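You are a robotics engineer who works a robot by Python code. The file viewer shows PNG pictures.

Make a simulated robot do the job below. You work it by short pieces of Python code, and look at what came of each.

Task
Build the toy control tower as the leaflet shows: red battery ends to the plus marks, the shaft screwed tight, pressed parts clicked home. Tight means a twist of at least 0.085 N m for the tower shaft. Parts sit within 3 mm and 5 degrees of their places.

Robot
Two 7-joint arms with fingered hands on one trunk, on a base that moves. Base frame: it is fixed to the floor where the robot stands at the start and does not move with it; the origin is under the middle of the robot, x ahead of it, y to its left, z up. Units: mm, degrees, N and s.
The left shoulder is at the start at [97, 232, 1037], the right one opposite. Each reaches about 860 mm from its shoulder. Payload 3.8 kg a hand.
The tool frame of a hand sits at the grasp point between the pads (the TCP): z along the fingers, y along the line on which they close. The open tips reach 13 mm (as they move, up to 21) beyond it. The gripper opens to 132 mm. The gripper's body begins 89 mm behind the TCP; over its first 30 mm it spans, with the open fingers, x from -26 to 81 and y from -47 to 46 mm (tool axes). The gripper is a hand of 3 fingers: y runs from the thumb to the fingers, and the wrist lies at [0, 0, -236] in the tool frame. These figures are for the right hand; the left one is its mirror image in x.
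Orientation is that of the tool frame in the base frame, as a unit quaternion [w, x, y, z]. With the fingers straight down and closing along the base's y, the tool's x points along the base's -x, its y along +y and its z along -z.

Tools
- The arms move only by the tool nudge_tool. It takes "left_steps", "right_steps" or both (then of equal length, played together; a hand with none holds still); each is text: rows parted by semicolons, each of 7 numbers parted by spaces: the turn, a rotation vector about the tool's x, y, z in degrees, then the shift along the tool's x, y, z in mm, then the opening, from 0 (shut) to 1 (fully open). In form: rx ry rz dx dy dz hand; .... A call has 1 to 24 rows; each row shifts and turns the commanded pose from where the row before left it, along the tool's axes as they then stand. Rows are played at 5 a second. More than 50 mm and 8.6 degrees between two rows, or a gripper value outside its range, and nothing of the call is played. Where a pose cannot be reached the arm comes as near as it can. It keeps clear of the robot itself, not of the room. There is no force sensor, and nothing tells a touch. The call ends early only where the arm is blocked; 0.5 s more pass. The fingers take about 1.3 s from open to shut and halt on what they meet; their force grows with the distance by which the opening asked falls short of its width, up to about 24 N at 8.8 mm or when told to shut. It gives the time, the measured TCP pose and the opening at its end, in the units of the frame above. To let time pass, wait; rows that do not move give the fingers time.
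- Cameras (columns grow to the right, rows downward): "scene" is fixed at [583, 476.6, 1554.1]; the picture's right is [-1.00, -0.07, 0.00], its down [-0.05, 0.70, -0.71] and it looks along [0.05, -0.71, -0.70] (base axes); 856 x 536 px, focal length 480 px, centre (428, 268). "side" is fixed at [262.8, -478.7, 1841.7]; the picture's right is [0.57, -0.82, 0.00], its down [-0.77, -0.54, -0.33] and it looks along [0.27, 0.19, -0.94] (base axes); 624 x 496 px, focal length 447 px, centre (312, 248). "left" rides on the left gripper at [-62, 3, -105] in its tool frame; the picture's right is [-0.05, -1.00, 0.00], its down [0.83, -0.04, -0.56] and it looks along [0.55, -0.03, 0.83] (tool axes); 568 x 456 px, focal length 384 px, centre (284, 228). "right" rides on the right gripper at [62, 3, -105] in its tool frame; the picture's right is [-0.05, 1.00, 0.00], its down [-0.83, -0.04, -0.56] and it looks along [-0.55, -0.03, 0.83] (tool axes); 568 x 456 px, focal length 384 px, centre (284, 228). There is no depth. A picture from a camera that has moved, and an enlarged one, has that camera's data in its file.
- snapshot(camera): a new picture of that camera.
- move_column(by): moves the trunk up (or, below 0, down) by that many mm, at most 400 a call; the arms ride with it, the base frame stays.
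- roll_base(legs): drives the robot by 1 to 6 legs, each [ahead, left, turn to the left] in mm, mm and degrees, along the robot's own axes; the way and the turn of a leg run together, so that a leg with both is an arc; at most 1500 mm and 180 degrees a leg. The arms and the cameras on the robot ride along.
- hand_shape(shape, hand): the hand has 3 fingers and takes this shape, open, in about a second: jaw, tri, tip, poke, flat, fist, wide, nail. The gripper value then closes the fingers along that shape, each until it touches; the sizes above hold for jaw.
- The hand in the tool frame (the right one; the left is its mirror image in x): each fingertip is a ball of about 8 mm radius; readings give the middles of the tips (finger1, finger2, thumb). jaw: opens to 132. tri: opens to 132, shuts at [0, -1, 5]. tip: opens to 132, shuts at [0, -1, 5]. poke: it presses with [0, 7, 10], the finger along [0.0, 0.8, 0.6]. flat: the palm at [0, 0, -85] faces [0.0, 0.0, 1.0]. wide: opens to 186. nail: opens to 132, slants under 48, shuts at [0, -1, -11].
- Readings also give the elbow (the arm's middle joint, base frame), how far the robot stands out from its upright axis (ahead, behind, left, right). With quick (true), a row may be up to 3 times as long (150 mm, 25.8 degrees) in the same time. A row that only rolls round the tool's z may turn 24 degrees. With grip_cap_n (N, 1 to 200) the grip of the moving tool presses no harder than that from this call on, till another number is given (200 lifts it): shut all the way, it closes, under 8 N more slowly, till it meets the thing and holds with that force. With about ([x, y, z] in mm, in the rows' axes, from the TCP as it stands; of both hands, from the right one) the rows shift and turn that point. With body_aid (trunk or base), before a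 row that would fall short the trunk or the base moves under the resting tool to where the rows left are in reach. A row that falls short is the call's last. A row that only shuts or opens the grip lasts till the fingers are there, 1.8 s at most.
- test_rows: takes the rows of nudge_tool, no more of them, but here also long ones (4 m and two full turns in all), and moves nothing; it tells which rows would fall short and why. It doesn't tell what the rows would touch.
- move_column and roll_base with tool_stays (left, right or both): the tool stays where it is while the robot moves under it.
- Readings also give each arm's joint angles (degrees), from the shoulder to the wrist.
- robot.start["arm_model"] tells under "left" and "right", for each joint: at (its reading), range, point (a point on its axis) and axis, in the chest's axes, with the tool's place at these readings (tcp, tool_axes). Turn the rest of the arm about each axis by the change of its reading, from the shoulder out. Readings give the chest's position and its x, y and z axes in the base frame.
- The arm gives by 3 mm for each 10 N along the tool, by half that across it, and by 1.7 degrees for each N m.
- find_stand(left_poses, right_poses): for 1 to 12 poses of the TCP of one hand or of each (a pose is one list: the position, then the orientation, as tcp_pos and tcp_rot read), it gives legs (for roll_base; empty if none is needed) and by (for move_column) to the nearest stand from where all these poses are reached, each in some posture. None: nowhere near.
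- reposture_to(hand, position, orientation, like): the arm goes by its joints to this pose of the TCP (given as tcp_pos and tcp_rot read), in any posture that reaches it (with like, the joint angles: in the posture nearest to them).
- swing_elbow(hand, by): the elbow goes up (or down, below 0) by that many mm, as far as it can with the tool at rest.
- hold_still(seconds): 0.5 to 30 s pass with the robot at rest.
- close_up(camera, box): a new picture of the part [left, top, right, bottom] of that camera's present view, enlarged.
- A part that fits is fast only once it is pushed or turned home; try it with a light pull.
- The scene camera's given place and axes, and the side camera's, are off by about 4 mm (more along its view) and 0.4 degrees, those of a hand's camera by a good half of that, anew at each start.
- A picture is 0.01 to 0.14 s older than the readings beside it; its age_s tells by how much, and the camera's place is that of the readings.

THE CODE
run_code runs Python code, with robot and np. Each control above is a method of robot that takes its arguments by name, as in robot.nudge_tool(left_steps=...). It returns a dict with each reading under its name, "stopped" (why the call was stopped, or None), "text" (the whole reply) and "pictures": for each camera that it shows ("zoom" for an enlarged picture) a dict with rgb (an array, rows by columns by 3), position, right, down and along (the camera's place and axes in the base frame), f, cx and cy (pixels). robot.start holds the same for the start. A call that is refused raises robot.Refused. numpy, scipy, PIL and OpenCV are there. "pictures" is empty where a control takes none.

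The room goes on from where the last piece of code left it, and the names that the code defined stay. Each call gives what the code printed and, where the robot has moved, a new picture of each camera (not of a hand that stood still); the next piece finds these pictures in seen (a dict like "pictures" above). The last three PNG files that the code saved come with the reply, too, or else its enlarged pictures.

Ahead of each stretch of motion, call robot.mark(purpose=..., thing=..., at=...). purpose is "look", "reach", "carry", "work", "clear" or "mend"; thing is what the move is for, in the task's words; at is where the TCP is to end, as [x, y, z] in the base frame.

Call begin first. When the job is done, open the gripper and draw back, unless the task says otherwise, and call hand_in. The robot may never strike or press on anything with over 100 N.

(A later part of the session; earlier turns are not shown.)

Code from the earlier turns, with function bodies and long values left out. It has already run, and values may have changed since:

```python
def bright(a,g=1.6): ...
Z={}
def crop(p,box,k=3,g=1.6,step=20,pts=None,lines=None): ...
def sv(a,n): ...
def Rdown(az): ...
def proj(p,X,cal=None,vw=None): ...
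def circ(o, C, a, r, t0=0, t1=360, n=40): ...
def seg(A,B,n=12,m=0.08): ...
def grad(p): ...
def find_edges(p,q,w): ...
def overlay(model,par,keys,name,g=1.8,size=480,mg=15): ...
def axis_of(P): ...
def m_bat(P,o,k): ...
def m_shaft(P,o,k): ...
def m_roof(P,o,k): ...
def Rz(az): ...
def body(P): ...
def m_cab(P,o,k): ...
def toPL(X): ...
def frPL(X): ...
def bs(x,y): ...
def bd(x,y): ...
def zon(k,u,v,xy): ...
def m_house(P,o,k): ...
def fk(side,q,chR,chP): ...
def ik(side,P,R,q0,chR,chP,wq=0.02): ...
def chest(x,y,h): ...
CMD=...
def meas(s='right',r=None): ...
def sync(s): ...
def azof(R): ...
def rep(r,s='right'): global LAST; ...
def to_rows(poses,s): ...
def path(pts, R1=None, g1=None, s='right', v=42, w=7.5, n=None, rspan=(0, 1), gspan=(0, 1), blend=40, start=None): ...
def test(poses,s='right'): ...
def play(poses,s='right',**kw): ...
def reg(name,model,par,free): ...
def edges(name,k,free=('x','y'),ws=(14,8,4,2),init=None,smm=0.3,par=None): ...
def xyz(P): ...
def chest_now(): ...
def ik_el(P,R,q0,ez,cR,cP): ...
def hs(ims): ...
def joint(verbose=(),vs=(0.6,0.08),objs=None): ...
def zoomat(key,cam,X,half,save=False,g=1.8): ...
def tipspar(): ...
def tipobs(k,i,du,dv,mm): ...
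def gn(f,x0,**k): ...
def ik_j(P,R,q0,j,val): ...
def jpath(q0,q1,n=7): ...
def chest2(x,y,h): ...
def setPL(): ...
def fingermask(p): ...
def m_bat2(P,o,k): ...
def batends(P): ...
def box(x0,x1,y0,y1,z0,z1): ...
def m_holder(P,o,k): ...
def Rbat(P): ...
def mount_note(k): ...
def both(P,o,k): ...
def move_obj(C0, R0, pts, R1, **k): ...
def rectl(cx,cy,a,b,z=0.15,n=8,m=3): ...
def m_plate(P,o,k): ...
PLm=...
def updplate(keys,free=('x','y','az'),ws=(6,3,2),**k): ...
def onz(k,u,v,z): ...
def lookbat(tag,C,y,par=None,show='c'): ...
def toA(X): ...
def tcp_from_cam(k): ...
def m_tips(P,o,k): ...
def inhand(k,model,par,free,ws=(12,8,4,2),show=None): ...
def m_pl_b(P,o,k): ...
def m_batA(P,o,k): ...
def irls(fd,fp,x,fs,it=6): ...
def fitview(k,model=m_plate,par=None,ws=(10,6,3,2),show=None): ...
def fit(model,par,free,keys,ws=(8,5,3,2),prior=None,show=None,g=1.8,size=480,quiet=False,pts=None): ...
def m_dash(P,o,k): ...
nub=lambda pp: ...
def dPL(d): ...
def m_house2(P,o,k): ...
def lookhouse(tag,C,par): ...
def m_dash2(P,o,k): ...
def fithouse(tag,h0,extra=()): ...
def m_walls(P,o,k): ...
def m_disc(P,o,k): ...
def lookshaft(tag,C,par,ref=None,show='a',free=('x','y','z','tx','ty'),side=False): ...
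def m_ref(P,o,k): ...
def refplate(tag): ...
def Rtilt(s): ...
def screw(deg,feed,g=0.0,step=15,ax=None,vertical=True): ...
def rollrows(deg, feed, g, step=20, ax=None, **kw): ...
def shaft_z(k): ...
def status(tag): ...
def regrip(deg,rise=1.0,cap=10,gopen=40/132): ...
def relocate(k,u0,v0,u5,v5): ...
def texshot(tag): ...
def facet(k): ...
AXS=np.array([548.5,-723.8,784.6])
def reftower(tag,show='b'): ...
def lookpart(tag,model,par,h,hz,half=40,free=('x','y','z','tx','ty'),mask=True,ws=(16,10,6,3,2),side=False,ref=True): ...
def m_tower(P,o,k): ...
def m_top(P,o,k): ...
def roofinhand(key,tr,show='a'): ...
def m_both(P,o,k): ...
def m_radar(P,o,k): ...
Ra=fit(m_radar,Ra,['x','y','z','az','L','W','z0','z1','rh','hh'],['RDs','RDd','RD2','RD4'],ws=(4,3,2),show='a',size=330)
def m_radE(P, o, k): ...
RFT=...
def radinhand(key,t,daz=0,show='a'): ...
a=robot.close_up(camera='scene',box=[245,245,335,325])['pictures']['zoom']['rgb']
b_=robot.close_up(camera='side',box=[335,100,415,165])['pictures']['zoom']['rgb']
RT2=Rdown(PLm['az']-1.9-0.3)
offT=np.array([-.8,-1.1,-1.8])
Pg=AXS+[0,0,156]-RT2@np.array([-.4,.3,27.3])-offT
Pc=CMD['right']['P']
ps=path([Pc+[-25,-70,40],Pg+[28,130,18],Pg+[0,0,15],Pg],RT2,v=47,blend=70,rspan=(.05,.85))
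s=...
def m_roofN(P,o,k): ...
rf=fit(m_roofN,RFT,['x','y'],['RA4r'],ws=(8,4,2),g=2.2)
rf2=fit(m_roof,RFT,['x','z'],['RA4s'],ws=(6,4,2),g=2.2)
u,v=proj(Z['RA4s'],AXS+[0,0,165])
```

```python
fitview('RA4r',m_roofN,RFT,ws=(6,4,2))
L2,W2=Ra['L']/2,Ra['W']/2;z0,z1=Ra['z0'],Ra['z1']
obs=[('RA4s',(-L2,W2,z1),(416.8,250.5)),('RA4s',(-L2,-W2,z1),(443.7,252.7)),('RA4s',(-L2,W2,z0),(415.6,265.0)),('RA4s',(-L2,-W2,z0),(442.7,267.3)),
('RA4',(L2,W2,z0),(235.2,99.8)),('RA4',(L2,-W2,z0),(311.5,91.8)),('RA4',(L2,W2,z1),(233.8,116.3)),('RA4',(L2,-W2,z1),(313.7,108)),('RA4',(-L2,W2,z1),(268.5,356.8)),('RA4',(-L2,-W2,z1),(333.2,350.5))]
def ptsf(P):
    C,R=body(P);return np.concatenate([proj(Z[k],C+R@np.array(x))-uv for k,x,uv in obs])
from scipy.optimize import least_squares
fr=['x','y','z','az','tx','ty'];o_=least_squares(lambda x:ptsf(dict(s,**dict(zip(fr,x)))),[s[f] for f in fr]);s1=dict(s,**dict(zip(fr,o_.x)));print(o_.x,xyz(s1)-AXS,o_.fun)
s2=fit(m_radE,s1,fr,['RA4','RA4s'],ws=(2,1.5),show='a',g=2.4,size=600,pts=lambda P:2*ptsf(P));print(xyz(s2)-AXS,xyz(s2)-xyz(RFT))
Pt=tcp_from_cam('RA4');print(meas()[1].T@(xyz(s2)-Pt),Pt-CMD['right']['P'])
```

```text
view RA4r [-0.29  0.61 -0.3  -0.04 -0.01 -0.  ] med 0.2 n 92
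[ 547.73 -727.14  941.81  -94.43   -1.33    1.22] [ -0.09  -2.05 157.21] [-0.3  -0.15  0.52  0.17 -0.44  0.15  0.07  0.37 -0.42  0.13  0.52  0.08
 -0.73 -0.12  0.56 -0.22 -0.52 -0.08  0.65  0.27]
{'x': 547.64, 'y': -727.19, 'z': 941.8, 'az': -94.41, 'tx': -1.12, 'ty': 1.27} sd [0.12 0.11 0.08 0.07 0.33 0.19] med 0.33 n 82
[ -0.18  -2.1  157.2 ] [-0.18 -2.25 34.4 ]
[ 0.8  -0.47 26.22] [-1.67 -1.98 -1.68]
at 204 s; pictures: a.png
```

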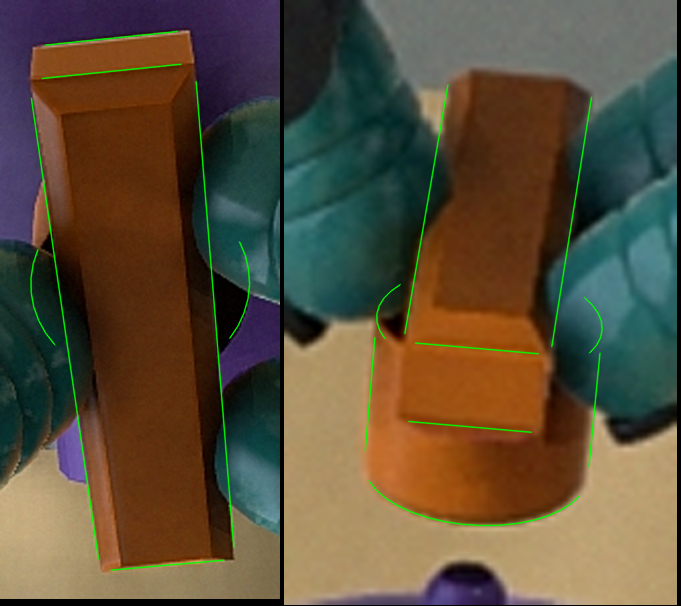

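```python
sE=dict(s2,y=s2['y']+0.2,tx=-0.9,ty=0.7);C0,R0=body(sE)
ps=move_obj(C0,R0,[[RFT['x'],RFT['y'],AXS[2]+151]],Rz(PLm['az']),n=3);ps+=[ps[-1]]
r=play(ps)
def lookrad(tag,h,s0,show='a'):
    C=AXS+[0,0,h];zoomat(tag,'right',C+[0,0,14],42);zoomat(tag+'s','scene',C+[0,0,4],30)
    for k in(tag,tag+'s'): fingermask(Z[k])
    zoomat(tag+'r','right',AXS+[0,0,135],42);fingermask(Z[tag+'r'])
    rf=fit(m_roof,RFT,['x','z'],[tag+'s'],ws=(6,4,2),quiet=True);print('roof by scene cam',xyz(rf)-xyz(RFT))
    fitview(tag+'r',m_roofN,RFT,ws=(10,6,4,2))
    Pt=tcp_from_cam(tag);R=meas()[1];C=Pt+R@s0['t'];a=R@s0['a']
    b=dict(Ra,W=12.0,x=C[0],y=C[1],z=C[2],az=azof(R)+s0['daz'],tx=np.degrees(np.arctan(a[0]/a[2])),ty=np.degrees(np.arctan(a[1]/a[2])))
    b=fit(m_radE,b,['x','y','z'],[tag,tag+'s'],ws=(6,4,3),quiet=True)
    b=fit(m_radE,b,fr,[tag,tag+'s'],ws=(2.5,2,1.5),show=show,g=2.4,size=600)
    b.update(t=R.T@(xyz(b)-Pt),a=R.T@body(b)[1][:,2],daz=b['az']-azof(R))
    print('rel. roof',xyz(b)-xyz(RFT),'h',b['z']-AXS[2],'az err',b['az']-PLm['az'],'in tool',b['t'],'tcp-cmd',Pt-CMD['right']['P']);return b
Rm=Rdown(-97.1);s2.update(t=np.array([.8,-.47,26.22]),a=Rm.T@body(s2)[1][:,2],daz=s2['az']+97.1)
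s3=lookrad('RA5',151,s2)
u,v=proj(Z['RA5s'],AXS+[0,0,160]);sv(crop(Z['RA5s'],[u-50,v-60,u+50,v+70],6,2.4,step=10),'b')
```

```text
t 205.1 stop None | P [ 548.9 -721.9  961.6] az -98.1 err [-0.62  0.85 -1.9 ] rot [-0.08 -0.04  0.56] gap 7.6
   q [99.7, 121.0, -69.1, 60.2, -73.8, 102.5, -26.1] elbow [327.5, -537.8, 1129.2] tips [[11.4, 11.9, 5.6], [-11.6, 13.4, 5.5], [0.0, -11.7, 3.4]]
roof by scene cam [-0.03  0.    0.06]
view RA5r [ 1.33 -0.73 -0.31  0.01  0.05  0.01] med 0.15 n 89
{'x': 547.74, 'y': -724.14, 'z': 935.61, 'az': -95.67, 'tx': 0.35, 'ty': 1.07} sd [0.2  0.13 0.1  0.14 0.52 0.25] med 0.17 n 94
rel. roof [-0.08  0.81 28.21] h 151.0084443443725 az err -0.2301705552548583 in tool [ 0.76 -0.17 26.19] tcp-cmd [-1.46 -0.9  -1.7 ]
at 205 s; pictures: scene, right, side, a.png, b.png
```

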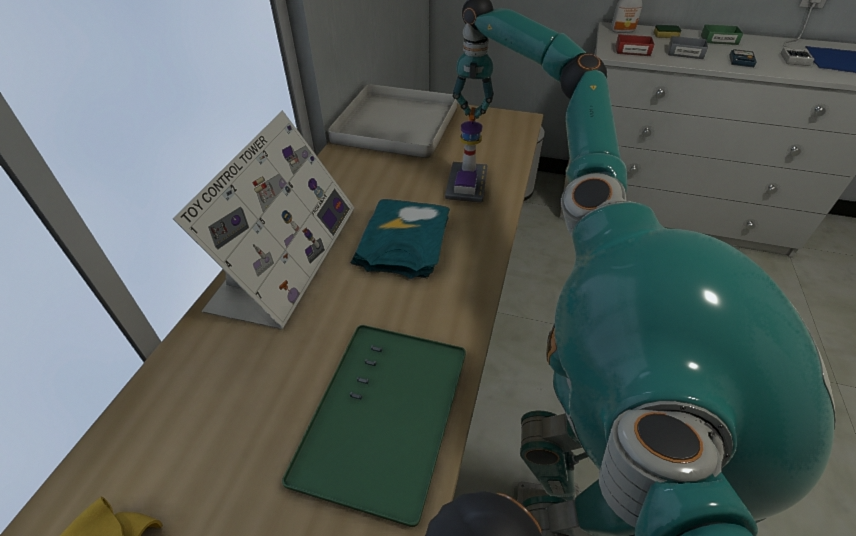

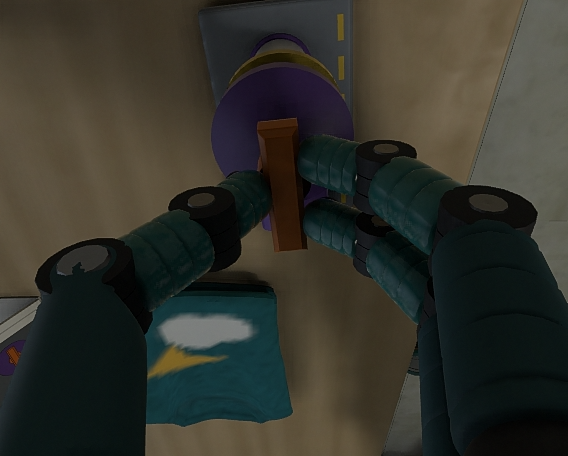

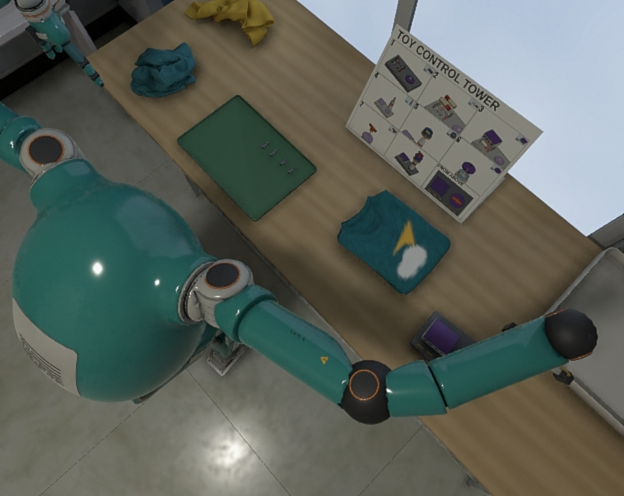

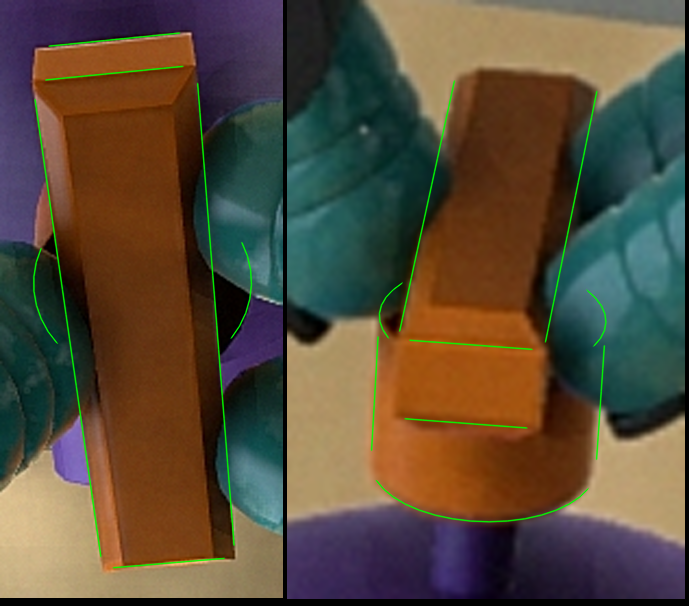

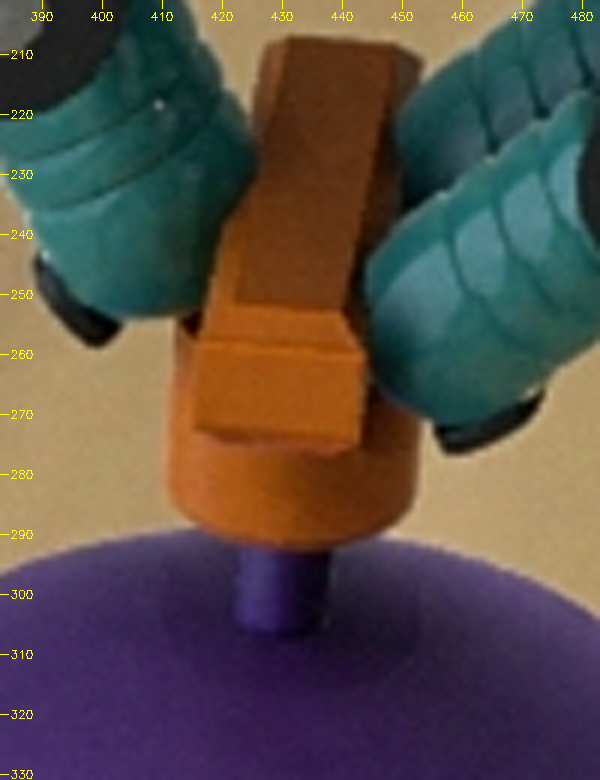

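```python
Pc=CMD['right']['P'].copy();R=CMD['right']['R'];c=np.array([0.05,-0.7,0])
ps=[(Pc+c+[0,0,-d],R,0.) for d in(1.5,3.5,6,8.5,10,10)]
r=play(ps)
s4=lookrad('RA6',141,s3)
u,v=proj(Z['RA6s'],AXS+[0,0,150]);sv(crop(Z['RA6s'],[u-50,v-60,u+50,v+70],6,2.4,step=10),'b')
```

```text
t 206.4 stop None | P [ 549.1 -722.9  952. ] az -98.2 err [-0.47  0.55 -1.51] rot [-0.09 -0.21  0.49] gap 7.7
   q [99.1, 121.4, -71.0, 61.1, -72.4, 100.4, -26.1] elbow [325.1, -538.1, 1129.9] tips [[11.4, 11.9, 5.6], [-11.6, 13.4, 5.5], [0.0, -11.7, 3.4]]
roof by scene cam [-0.04  0.    0.07]
view RA6r [ 0.45 -0.87 -0.29  0.01  0.02  0.  ] med 0.19 n 89
{'x': 547.88, 'y': -725.01, 'z': 925.52, 'az': -95.53, 'tx': 0.4, 'ty': 0.78} sd [0.2  0.14 0.11 0.14 0.52 0.27] med 0.14 n 78
rel. roof [ 0.06 -0.07 18.11] h 140.91549931740053 az err -0.08197196576027466 in tool [ 0.8   0.38 26.2 ] tcp-cmd [-0.88 -1.1  -1.79]
at 206 s; pictures: scene, right, side, a.png, b.png
```

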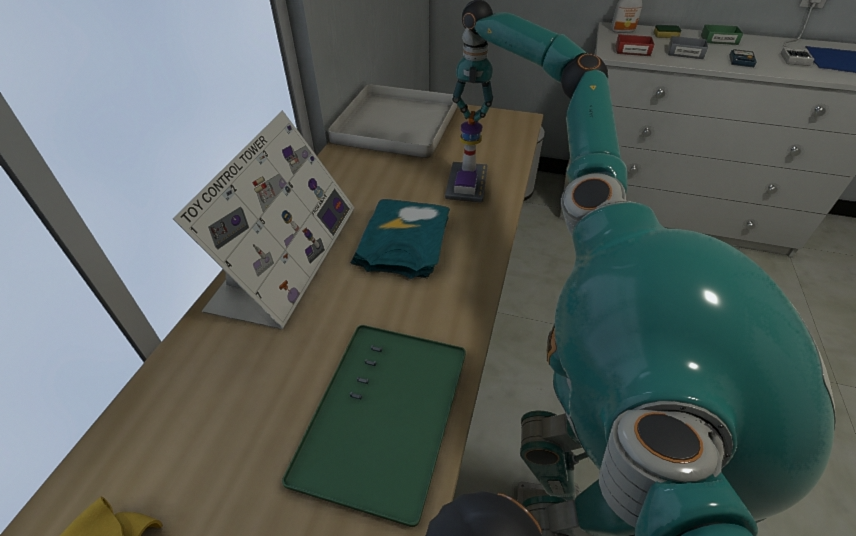

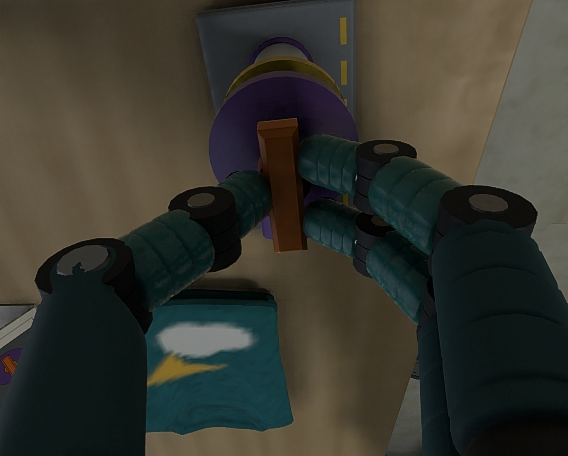

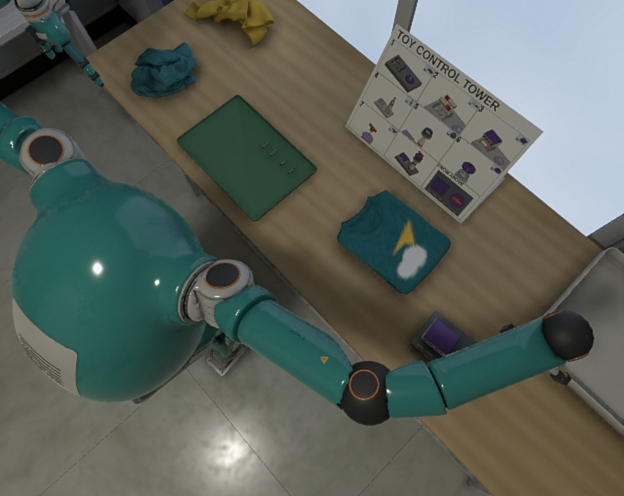

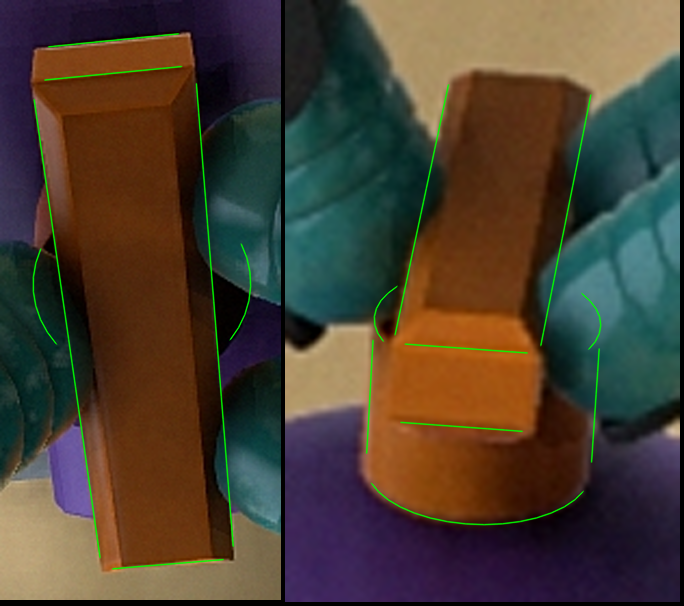

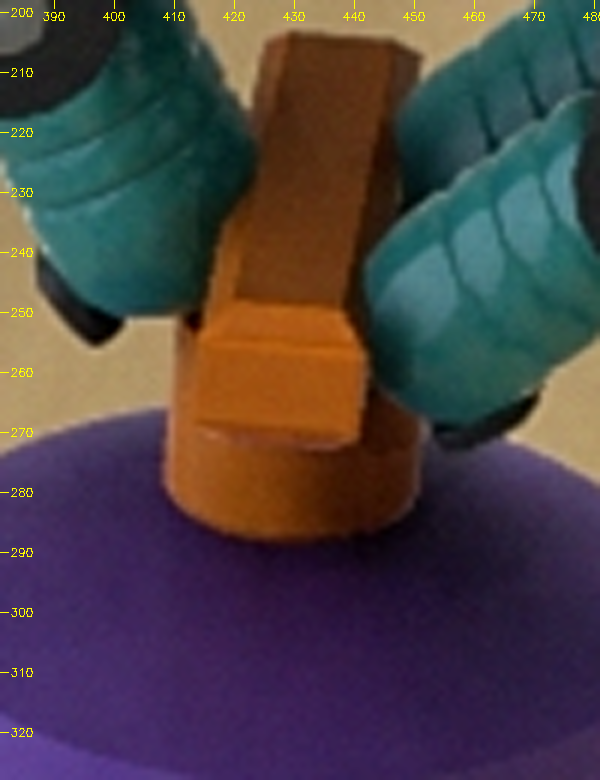

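```python
robot.mark(purpose='work',thing='radar',at=[548,-724,949])
Pc=CMD['right']['P'].copy();R=CMD['right']['R']
ps=[(Pc+[0,0,-d],R,0.) for d in(1,3,5,7,8.8,8.8)]
r=play(ps,grip_cap_n=20)
s5_=lookrad('RA7',140,s4)
u,v=proj(Z['RA7s'],AXS+[0,0,150]);sv(crop(Z['RA7s'],[u-50,v-60,u+50,v+70],6,2.4,step=10),'b')
```

```text
t 207.7 stop None | P [ 548.5 -723.2  948.3] az -98.2 err [-1.07  0.25  3.59] rot [-0.19 -0.44  0.49] gap 8.6
   q [98.8, 121.5, -71.6, 61.4, -71.8, 99.4, -26.0] elbow [321.8, -539.8, 1131.9] tips [[12.0, 11.1, 4.3], [-11.8, 12.3, 4.4], [-0.3, -10.7, 2.3]]
roof by scene cam [-0.04  0.   -0.05]
view RA7r [-0.25  0.61 -0.4  -0.01 -0.01 -0.  ] med 0.51 n 47
{'x': 547.53, 'y': -723.74, 'z': 925.32, 'az': -96.07, 'tx': 1.05, 'ty': 0.64} sd [0.2  0.14 0.11 0.15 0.52 0.26] med 0.18 n 73
rel. roof [-0.29  1.2  17.92] h 140.72159522027675 az err -0.6295916502961774 in tool [ 1.07  0.98 24.15] tcp-cmd [-0.73  0.42  4.76]
at 208 s; pictures: scene, side, a.png, b.png
```

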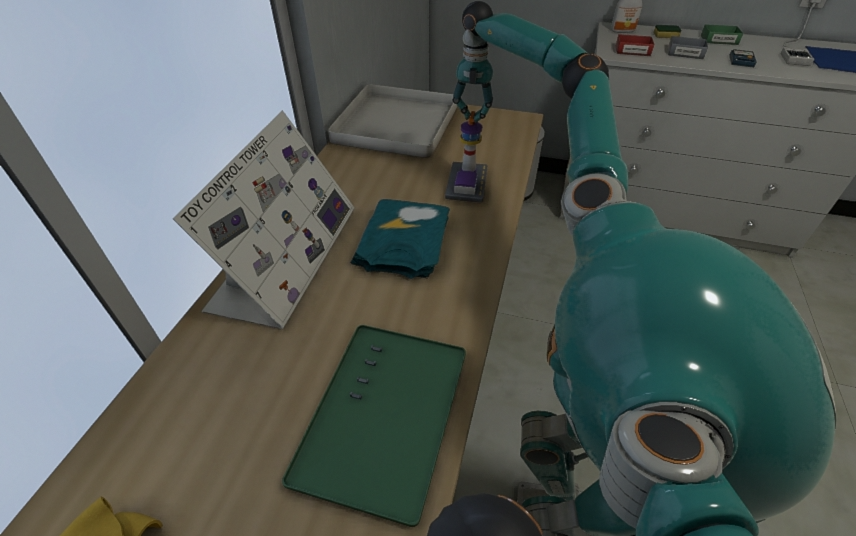

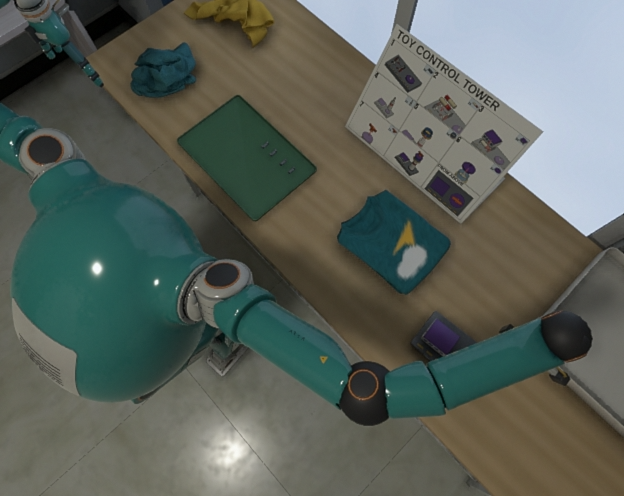

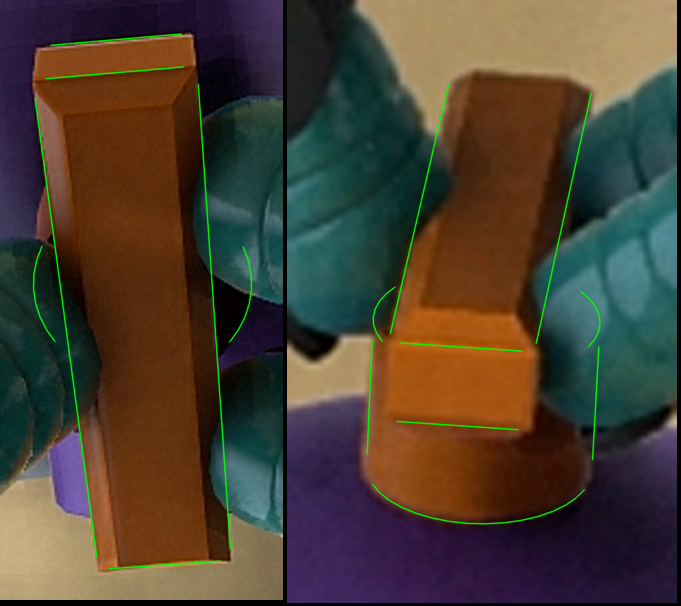

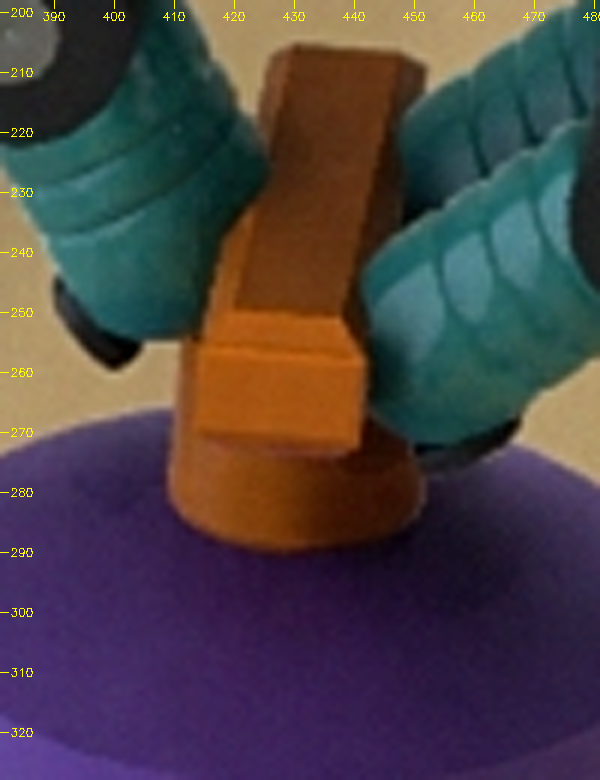

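```python
Pc=CMD['right']['P'].copy();R=CMD['right']['R'];PPR=Pc.copy()
ps=[(Pc+[0,0,d],R,0.) for d in(3,6,8.5,10,11,11)]
r=play(ps,grip_cap_n=12)
zoomat('RA8s','scene',AXS+[0,0,144],30);fingermask(Z['RA8s'])
for k in('RA6s','RA7s','RA8s'):
    rf=fit(m_roof,RFT,['x','z'],[k],ws=(8,4,2),quiet=True);ra=fit(m_radE,dict(s4,y=RFT['y'],tx=0,ty=0),['x','z'],[k],ws=(8,4,2),quiet=True)
    print(k,'roof dz',rf['z']-RFT['z'],'radar over roof',ra['z']-rf['z'])
ims=[]
for k in('RA6s','RA7s','RA8s'):
    u,v=proj(Z[k],AXS+[0,0,140]);ims.append(crop(Z[k],[u-75,v-90,u+75,v+130],3,2.2,step=20))
sv(hs(ims),'a')
```

```text
t 209.0 stop None | P [ 548.1 -724.8  954.1] az -98.2 err [-1.47 -1.35 -1.61] rot [-0.17 -0.12  0.49] gap 8.4
   q [101.9, 121.1, -71.9, 60.7, -73.9, 101.6, -26.1] elbow [327.3, -541.5, 1123.1] tips [[12.0, 11.1, 4.3], [-11.8, 12.3, 4.4], [0.1, -12.1, 4.5]]
RA6s roof dz 0.06327133741240232 radar over roof 18.04791089875721
RA7s roof dz -0.03766500814140272 radar over roof 17.343072390042494
RA8s roof dz 0.12154048880302071 radar over roof 20.511511299980725
at 209 s; pictures: scene, right, side, a.png
```

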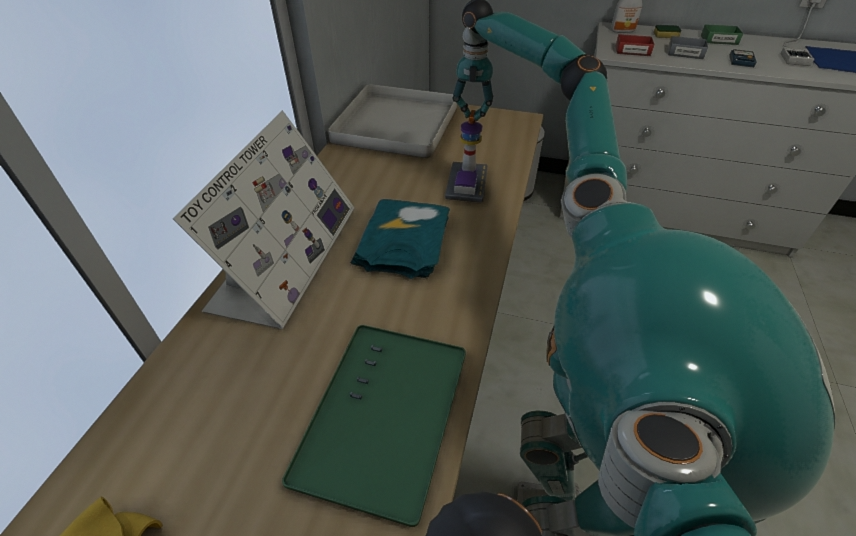

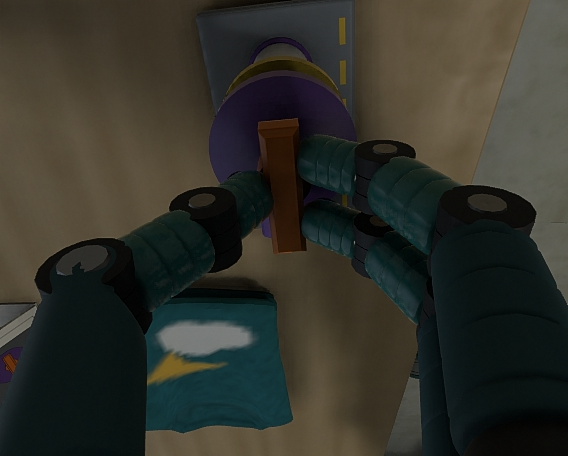

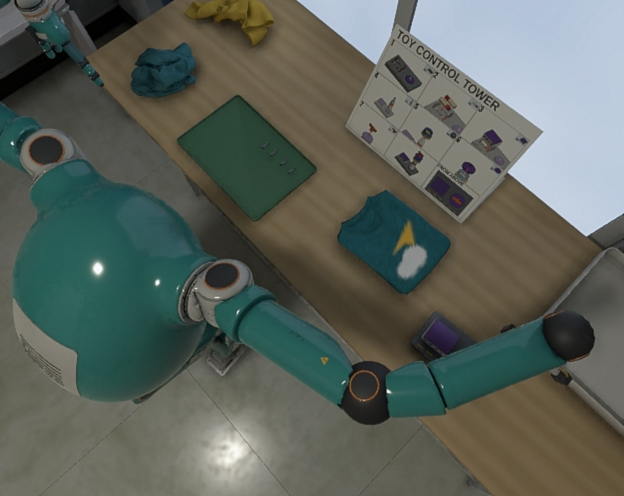

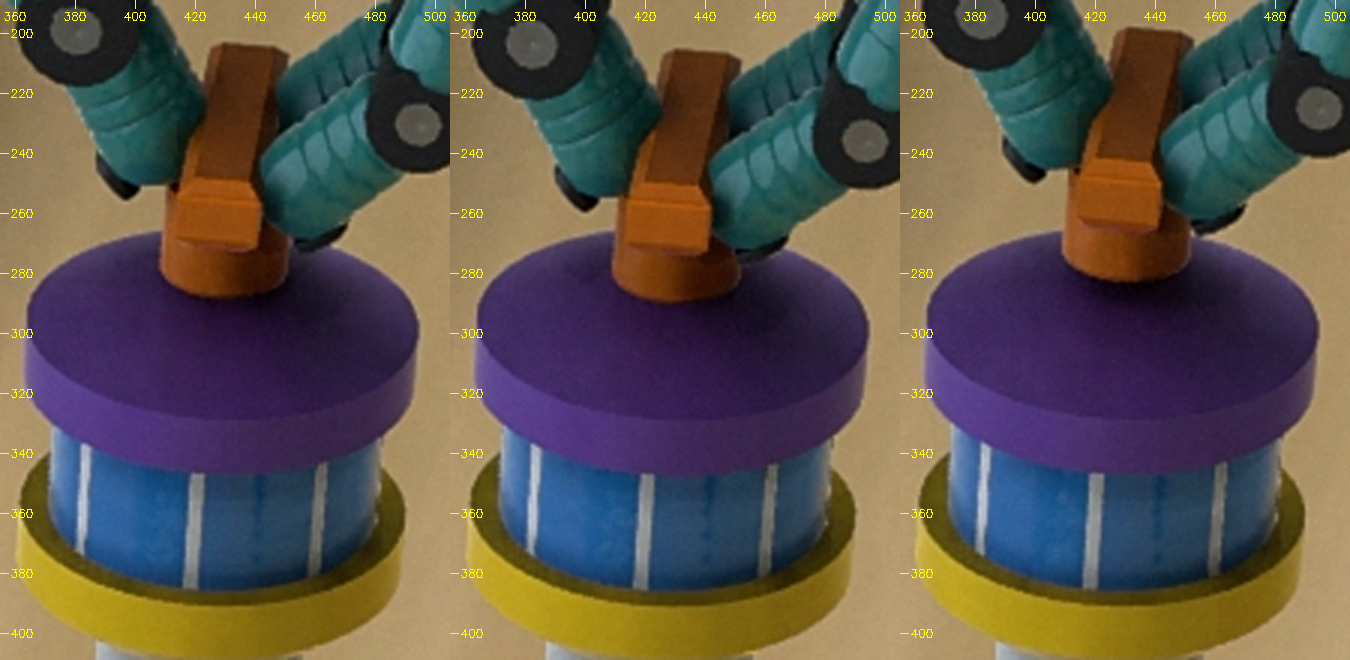

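```python
robot.mark(purpose='work',thing='radar',at=[548,-724,949])
Pc=CMD['right']['P'].copy();R=CMD['right']['R'];PFREE=Pc.copy()
ps=[(Pc+[0,0,d],R,0.) for d in(2.5,5.5,7.5,7.5,6,3.5,1,-1.2,-2.2,-2.2)]
r=play(ps,grip_cap_n=8)
def radh(tag):
    zoomat(tag,'scene',AXS+[0,0,144],30);fingermask(Z[tag]);k=tag
    rf=fit(m_roof,RFT,['x','z'],[k],ws=(8,4,2),quiet=True);ra=fit(m_radE,dict(s4,y=RFT['y'],tx=0,ty=0),['x','z'],[k],ws=(8,4,2),quiet=True)
    print(k,'roof dx dz %.2f %.2f'%(rf['x']-RFT['x'],rf['z']-RFT['z']),'radar over roof %.2f dx %.2f'%(ra['z']-rf['z'],ra['x']-rf['x']),'cmd z %.2f'%CMD['right']['P'][2])
radh('RA9h')
s6_=lookrad('RA9',141,dict(s4,t=np.array([.9,.6,25.6])))
```

```text
t 211.1 stop None | P [ 548.3 -723.9  951.3] az -98.1 err [-1.27 -0.45 -2.21] rot [-0.08 -0.04  0.56] gap 7.8
   q [101.4, 121.2, -72.0, 61.0, -73.5, 101.1, -25.9] elbow [327.3, -541.5, 1123.1] tips [[12.3, 12.7, 4.8], [-11.8, 12.3, 4.4], [0.1, -12.1, 4.5]]
RA9h roof dx dz 0.04 0.05 radar over roof 18.22 dx 0.51 cmd z 953.51
roof by scene cam [0.06 0.   0.06]
view RA9r [ 0.26 -0.29 -1.04 -0.    0.01  0.  ] med 0.19 n 85
{'x': 547.84, 'y': -724.83, 'z': 925.62, 'az': -96.7, 'tx': 1.1, 'ty': -0.21} sd [0.18 0.15 0.12 0.14 0.48 0.28] med 0.17 n 84
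rel. roof [ 0.02  0.11 18.21] h 141.01647059766094 az err -1.2510223600597072 in tool [ 0.4  -0.17 26.12] tcp-cmd [-1.46 -1.25 -1.77]
at 211 s; pictures: scene, side, a.png
```

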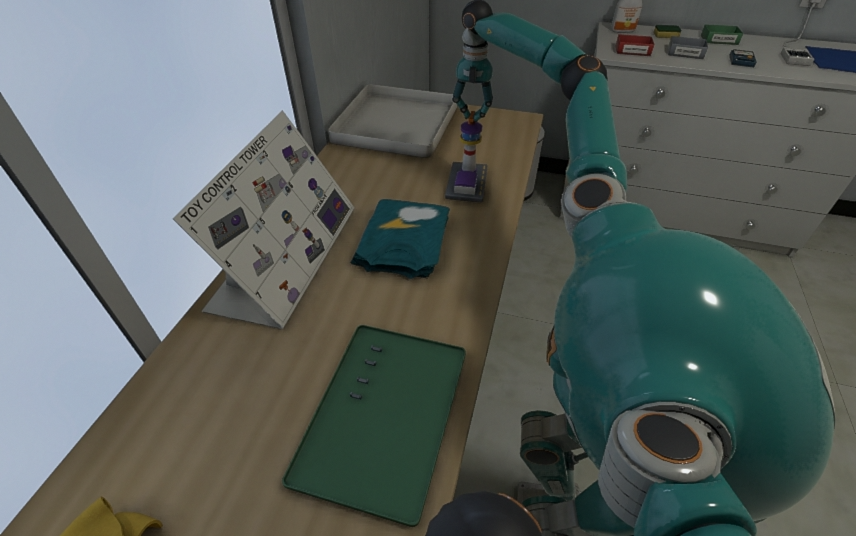

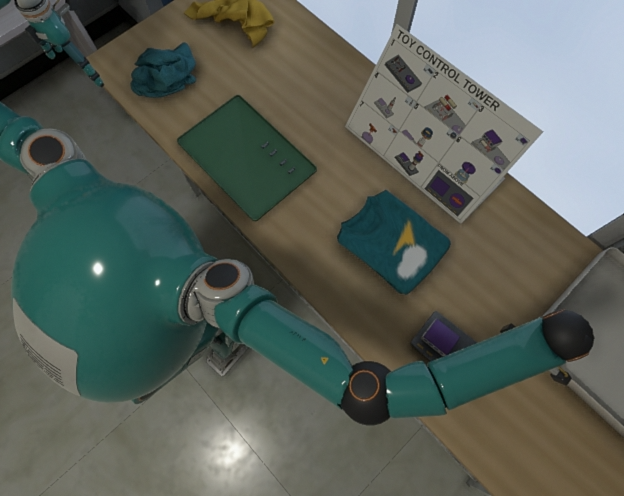

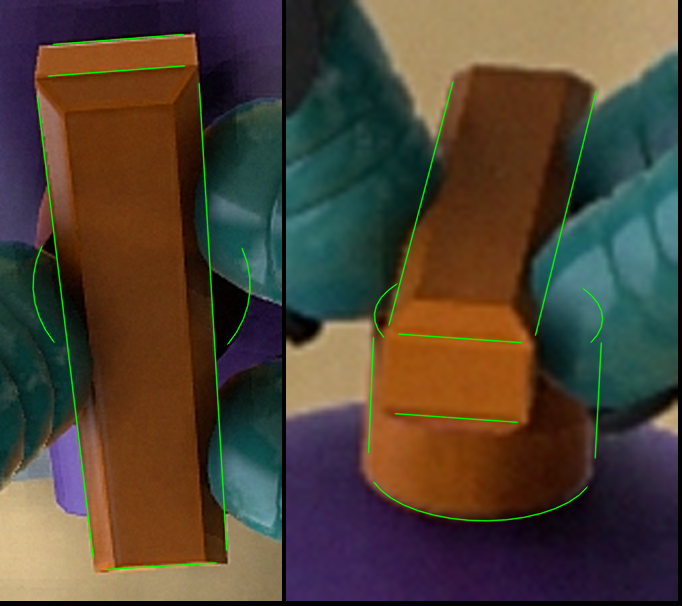

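```python
Pc=CMD['right']['P'].copy();R=Rz(0.9)@CMD['right']['R'];PN=Pc-[0,0,.9]
ps=[(Pc+[0,0,-d],R,0.) for d in(1,3.5,6.5,9.5,12,14,14,14)]
r=play(ps,grip_cap_n=24)
radh('RA10h')
s7_=lookrad('RA10',140,dict(s6_,t=np.array([.6,.4,23.5])))
```

```text
t 212.8 stop None | P [ 549.3 -722.7  948.3] az -97.5 err [-0.28  0.75  8.79] rot [-0.44 -0.67  0.23] gap 8.8
   q [100.9, 121.7, -72.9, 61.8, -72.5, 99.4, -26.5] elbow [323.9, -538.9, 1127.7] tips [[11.7, 10.5, 5.3], [-11.6, 11.7, 4.1], [-0.4, -11.0, 2.7]]
RA10h roof dx dz -0.08 -0.08 radar over roof 17.52 dx -0.08 cmd z 939.51
roof by scene cam [-0.1   0.   -0.09]
view RA10r [ 0.79  0.72 -0.5  -0.02  0.03  0.01] med 0.49 n 44
{'x': 547.55, 'y': -723.26, 'z': 925.65, 'az': -95.89, 'tx': 0.98, 'ty': -0.13} sd [0.22 0.16 0.13 0.15 0.56 0.3 ] med 0.19 n 68
rel. roof [-0.27  1.68 18.25] h 141.0537180042537 az err -0.4409926734083882 in tool [ 0.44  0.83 24.44] tcp-cmd [-1.05  0.41 10.58]
at 213 s; pictures: scene, right, side, a.png
```

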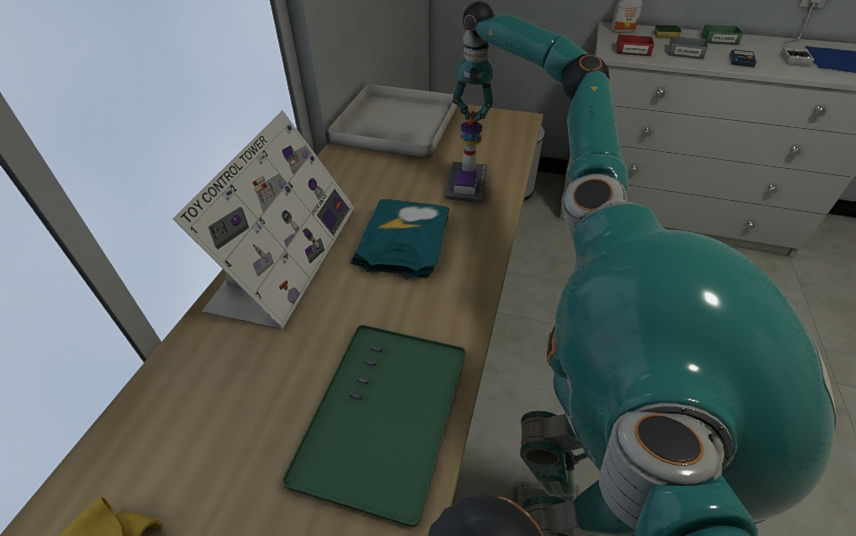

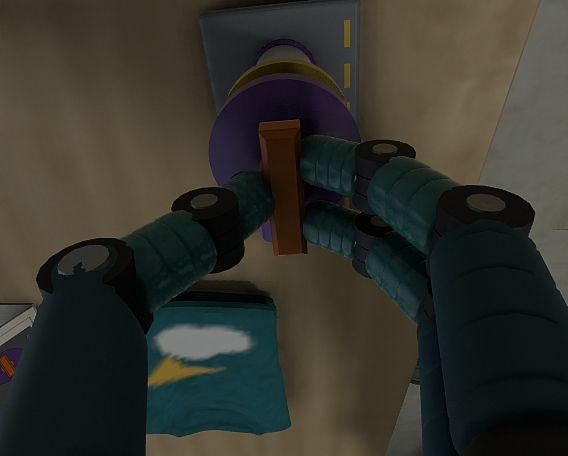

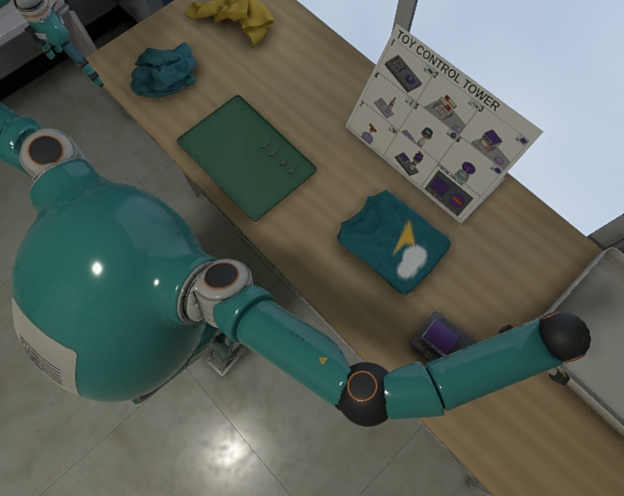

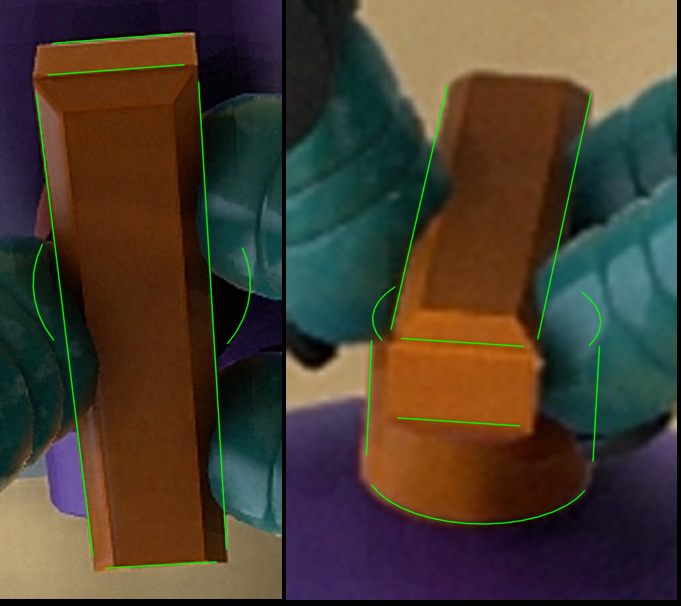

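```python
Pc=CMD['right']['P'].copy();R=CMD['right']['R']
ps=[(Pc+[0,0,d],R,0.) for d in(4,8,11,12.3,12.3)]
r=play(ps,grip_cap_n=10)
radh('RA11h')
s8_=lookrad('RA11',140,dict(s6_,t=np.array([.6,.4,25.3])))
```

```text
t 214.1 stop None | P [ 547.9 -722.6  949.9] az -97.4 err [-1.68  0.85 -1.91] rot [-0.07 -0.05  0.4 ] gap 8.3
   q [100.6, 121.4, -71.9, 61.3, -73.0, 100.6, -26.8] elbow [326.4, -541.3, 1127.2] tips [[11.6, 12.6, 4.7], [-11.1, 12.3, 5.8], [-0.1, -11.9, 4.5]]
RA11h roof dx dz -0.03 0.00 radar over roof 17.46 dx -0.05 cmd z 951.81
roof by scene cam [-0.02  0.    0.02]
view RA11r [ 1.18 -0.69 -0.72  0.    0.04  0.01] med 0.2 n 91
{'x': 547.51, 'y': -725.33, 'z': 924.6, 'az': -95.87, 'tx': 0.81, 'ty': 0.5} sd [0.19 0.14 0.11 0.14 0.49 0.27] med 0.13 n 79
rel. roof [-0.31 -0.39 17.2 ] h 139.99981508839164 az err -0.4256143005454902 in tool [ 0.98  0.08 25.57] tcp-cmd [-1.48 -1.19 -1.64]
at 214 s; pictures: scene, side, a.png
```

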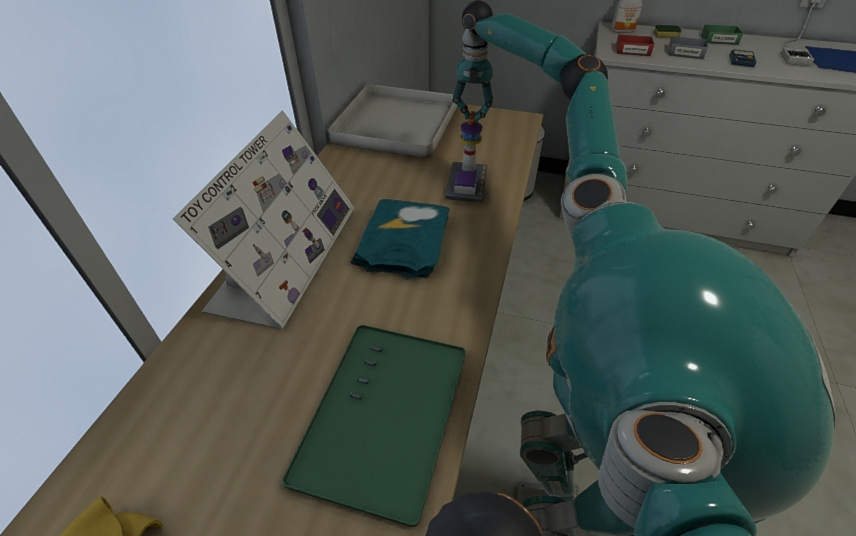

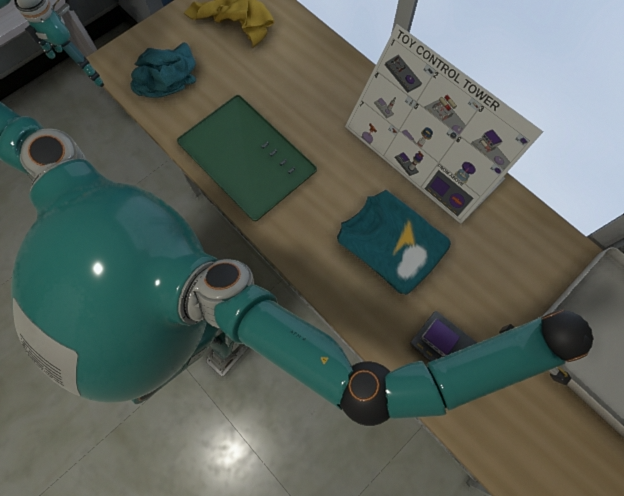

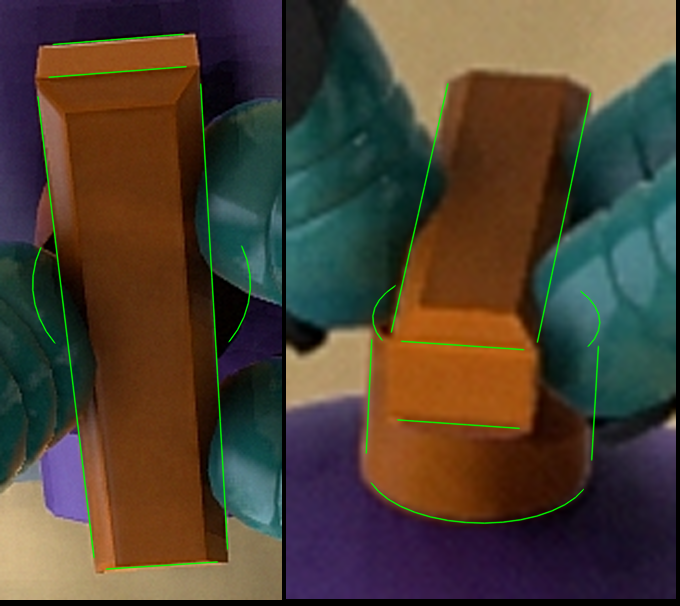

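```python
Pc=CMD['right']['P'].copy();R=CMD['right']['R']
r=play([(Pc+[0,0,1.0],R,0.)]*2)
radh('RA12h')
s9_=lookrad('RA12',140,s8_)
```

```text
t 214.8 stop None | P [ 548.4 -722.8  950.3] az -97.4 err [-1.18  0.65 -2.51] rot [-0.07 -0.05  0.4 ] gap 6.6
   q [100.6, 121.2, -71.7, 61.1, -73.1, 100.8, -26.8] elbow [325.8, -539.8, 1127.6] tips [[11.6, 12.6, 4.7], [-12.5, 12.6, 5.5], [-0.1, -11.9, 4.5]]
RA12h roof dx dz 0.16 0.09 radar over roof 17.25 dx 0.05 cmd z 952.81
roof by scene cam [0.13 0.   0.1 ]
view RA12r [ 1.28 -0.58 -0.8   0.    0.04  0.01] med 0.17 n 90
{'x': 547.77, 'y': -725.38, 'z': 924.6, 'az': -95.89, 'tx': 0.3, 'ty': 0.51} sd [0.22 0.15 0.11 0.16 0.56 0.27] med 0.15 n 76
rel. roof [-0.06 -0.44 17.2 ] h 139.99845264050737 az err -0.44970483646113735 in tool [ 0.91  0.15 26.1 ] tcp-cmd [-1.16 -1.33 -2.1 ]
at 215 s; pictures: scene, side, a.png
```

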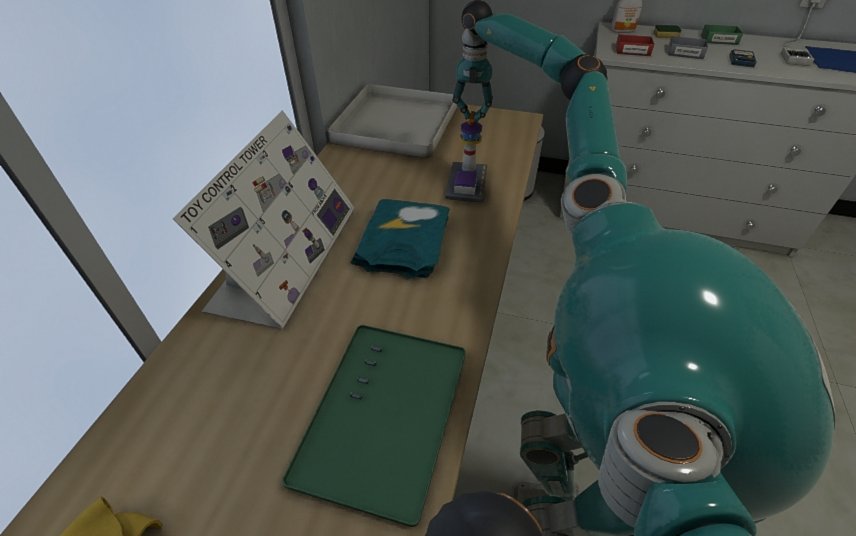

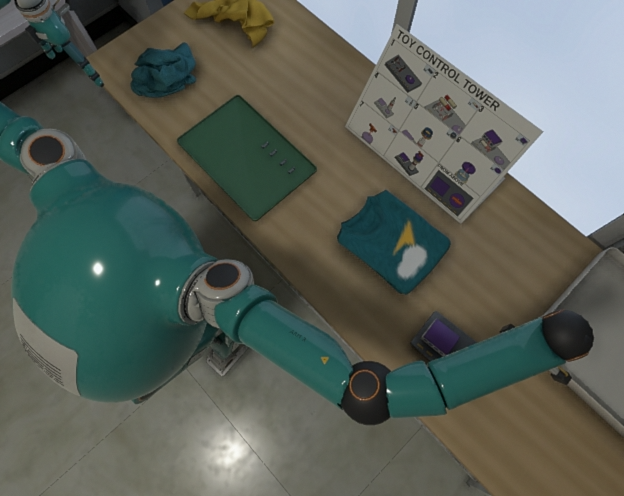

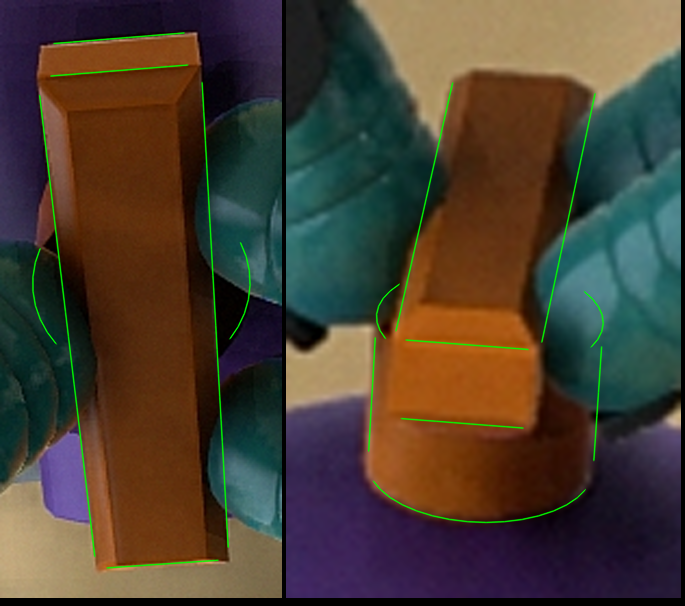

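```python
Pc=CMD['right']['P'].copy();R=CMD['right']['R']
r=play([(Pc+[0,0,0.9],R,0.)]*2)
radh('RA13h')
s10_=lookrad('RA13',140,s9_)
```

```text
t 215.3 stop None | P [ 548.8 -723.7  950.7] az -97.2 err [-0.78 -0.25 -3.01] rot [-0.07 -0.05  0.56] gap 6.6
   q [100.6, 121.3, -71.7, 61.0, -73.1, 100.8, -26.8] elbow [325.8, -539.8, 1127.6] tips [[11.6, 12.6, 4.7], [-12.5, 12.6, 5.5], [-0.1, -11.9, 4.5]]
RA13h roof dx dz 0.11 0.14 radar over roof 17.26 dx 0.05 cmd z 953.71
roof by scene cam [0.06 0.   0.11]
view RA13r [ 0.74 -0.   -1.24 -0.02  0.02  0.  ] med 0.21 n 92
{'x': 547.59, 'y': -725.4, 'z': 924.6, 'az': -95.86, 'tx': 0.85, 'ty': 0.46} sd [0.18 0.16 0.11 0.15 0.48 0.29] med 0.15 n 71
rel. roof [-0.23 -0.46 17.19] h 139.99628420946055 az err -0.41129384668528246 in tool [ 1.    0.33 26.19] tcp-cmd [-1.14 -1.27 -2.92]
at 215 s; pictures: scene, side, a.png
```

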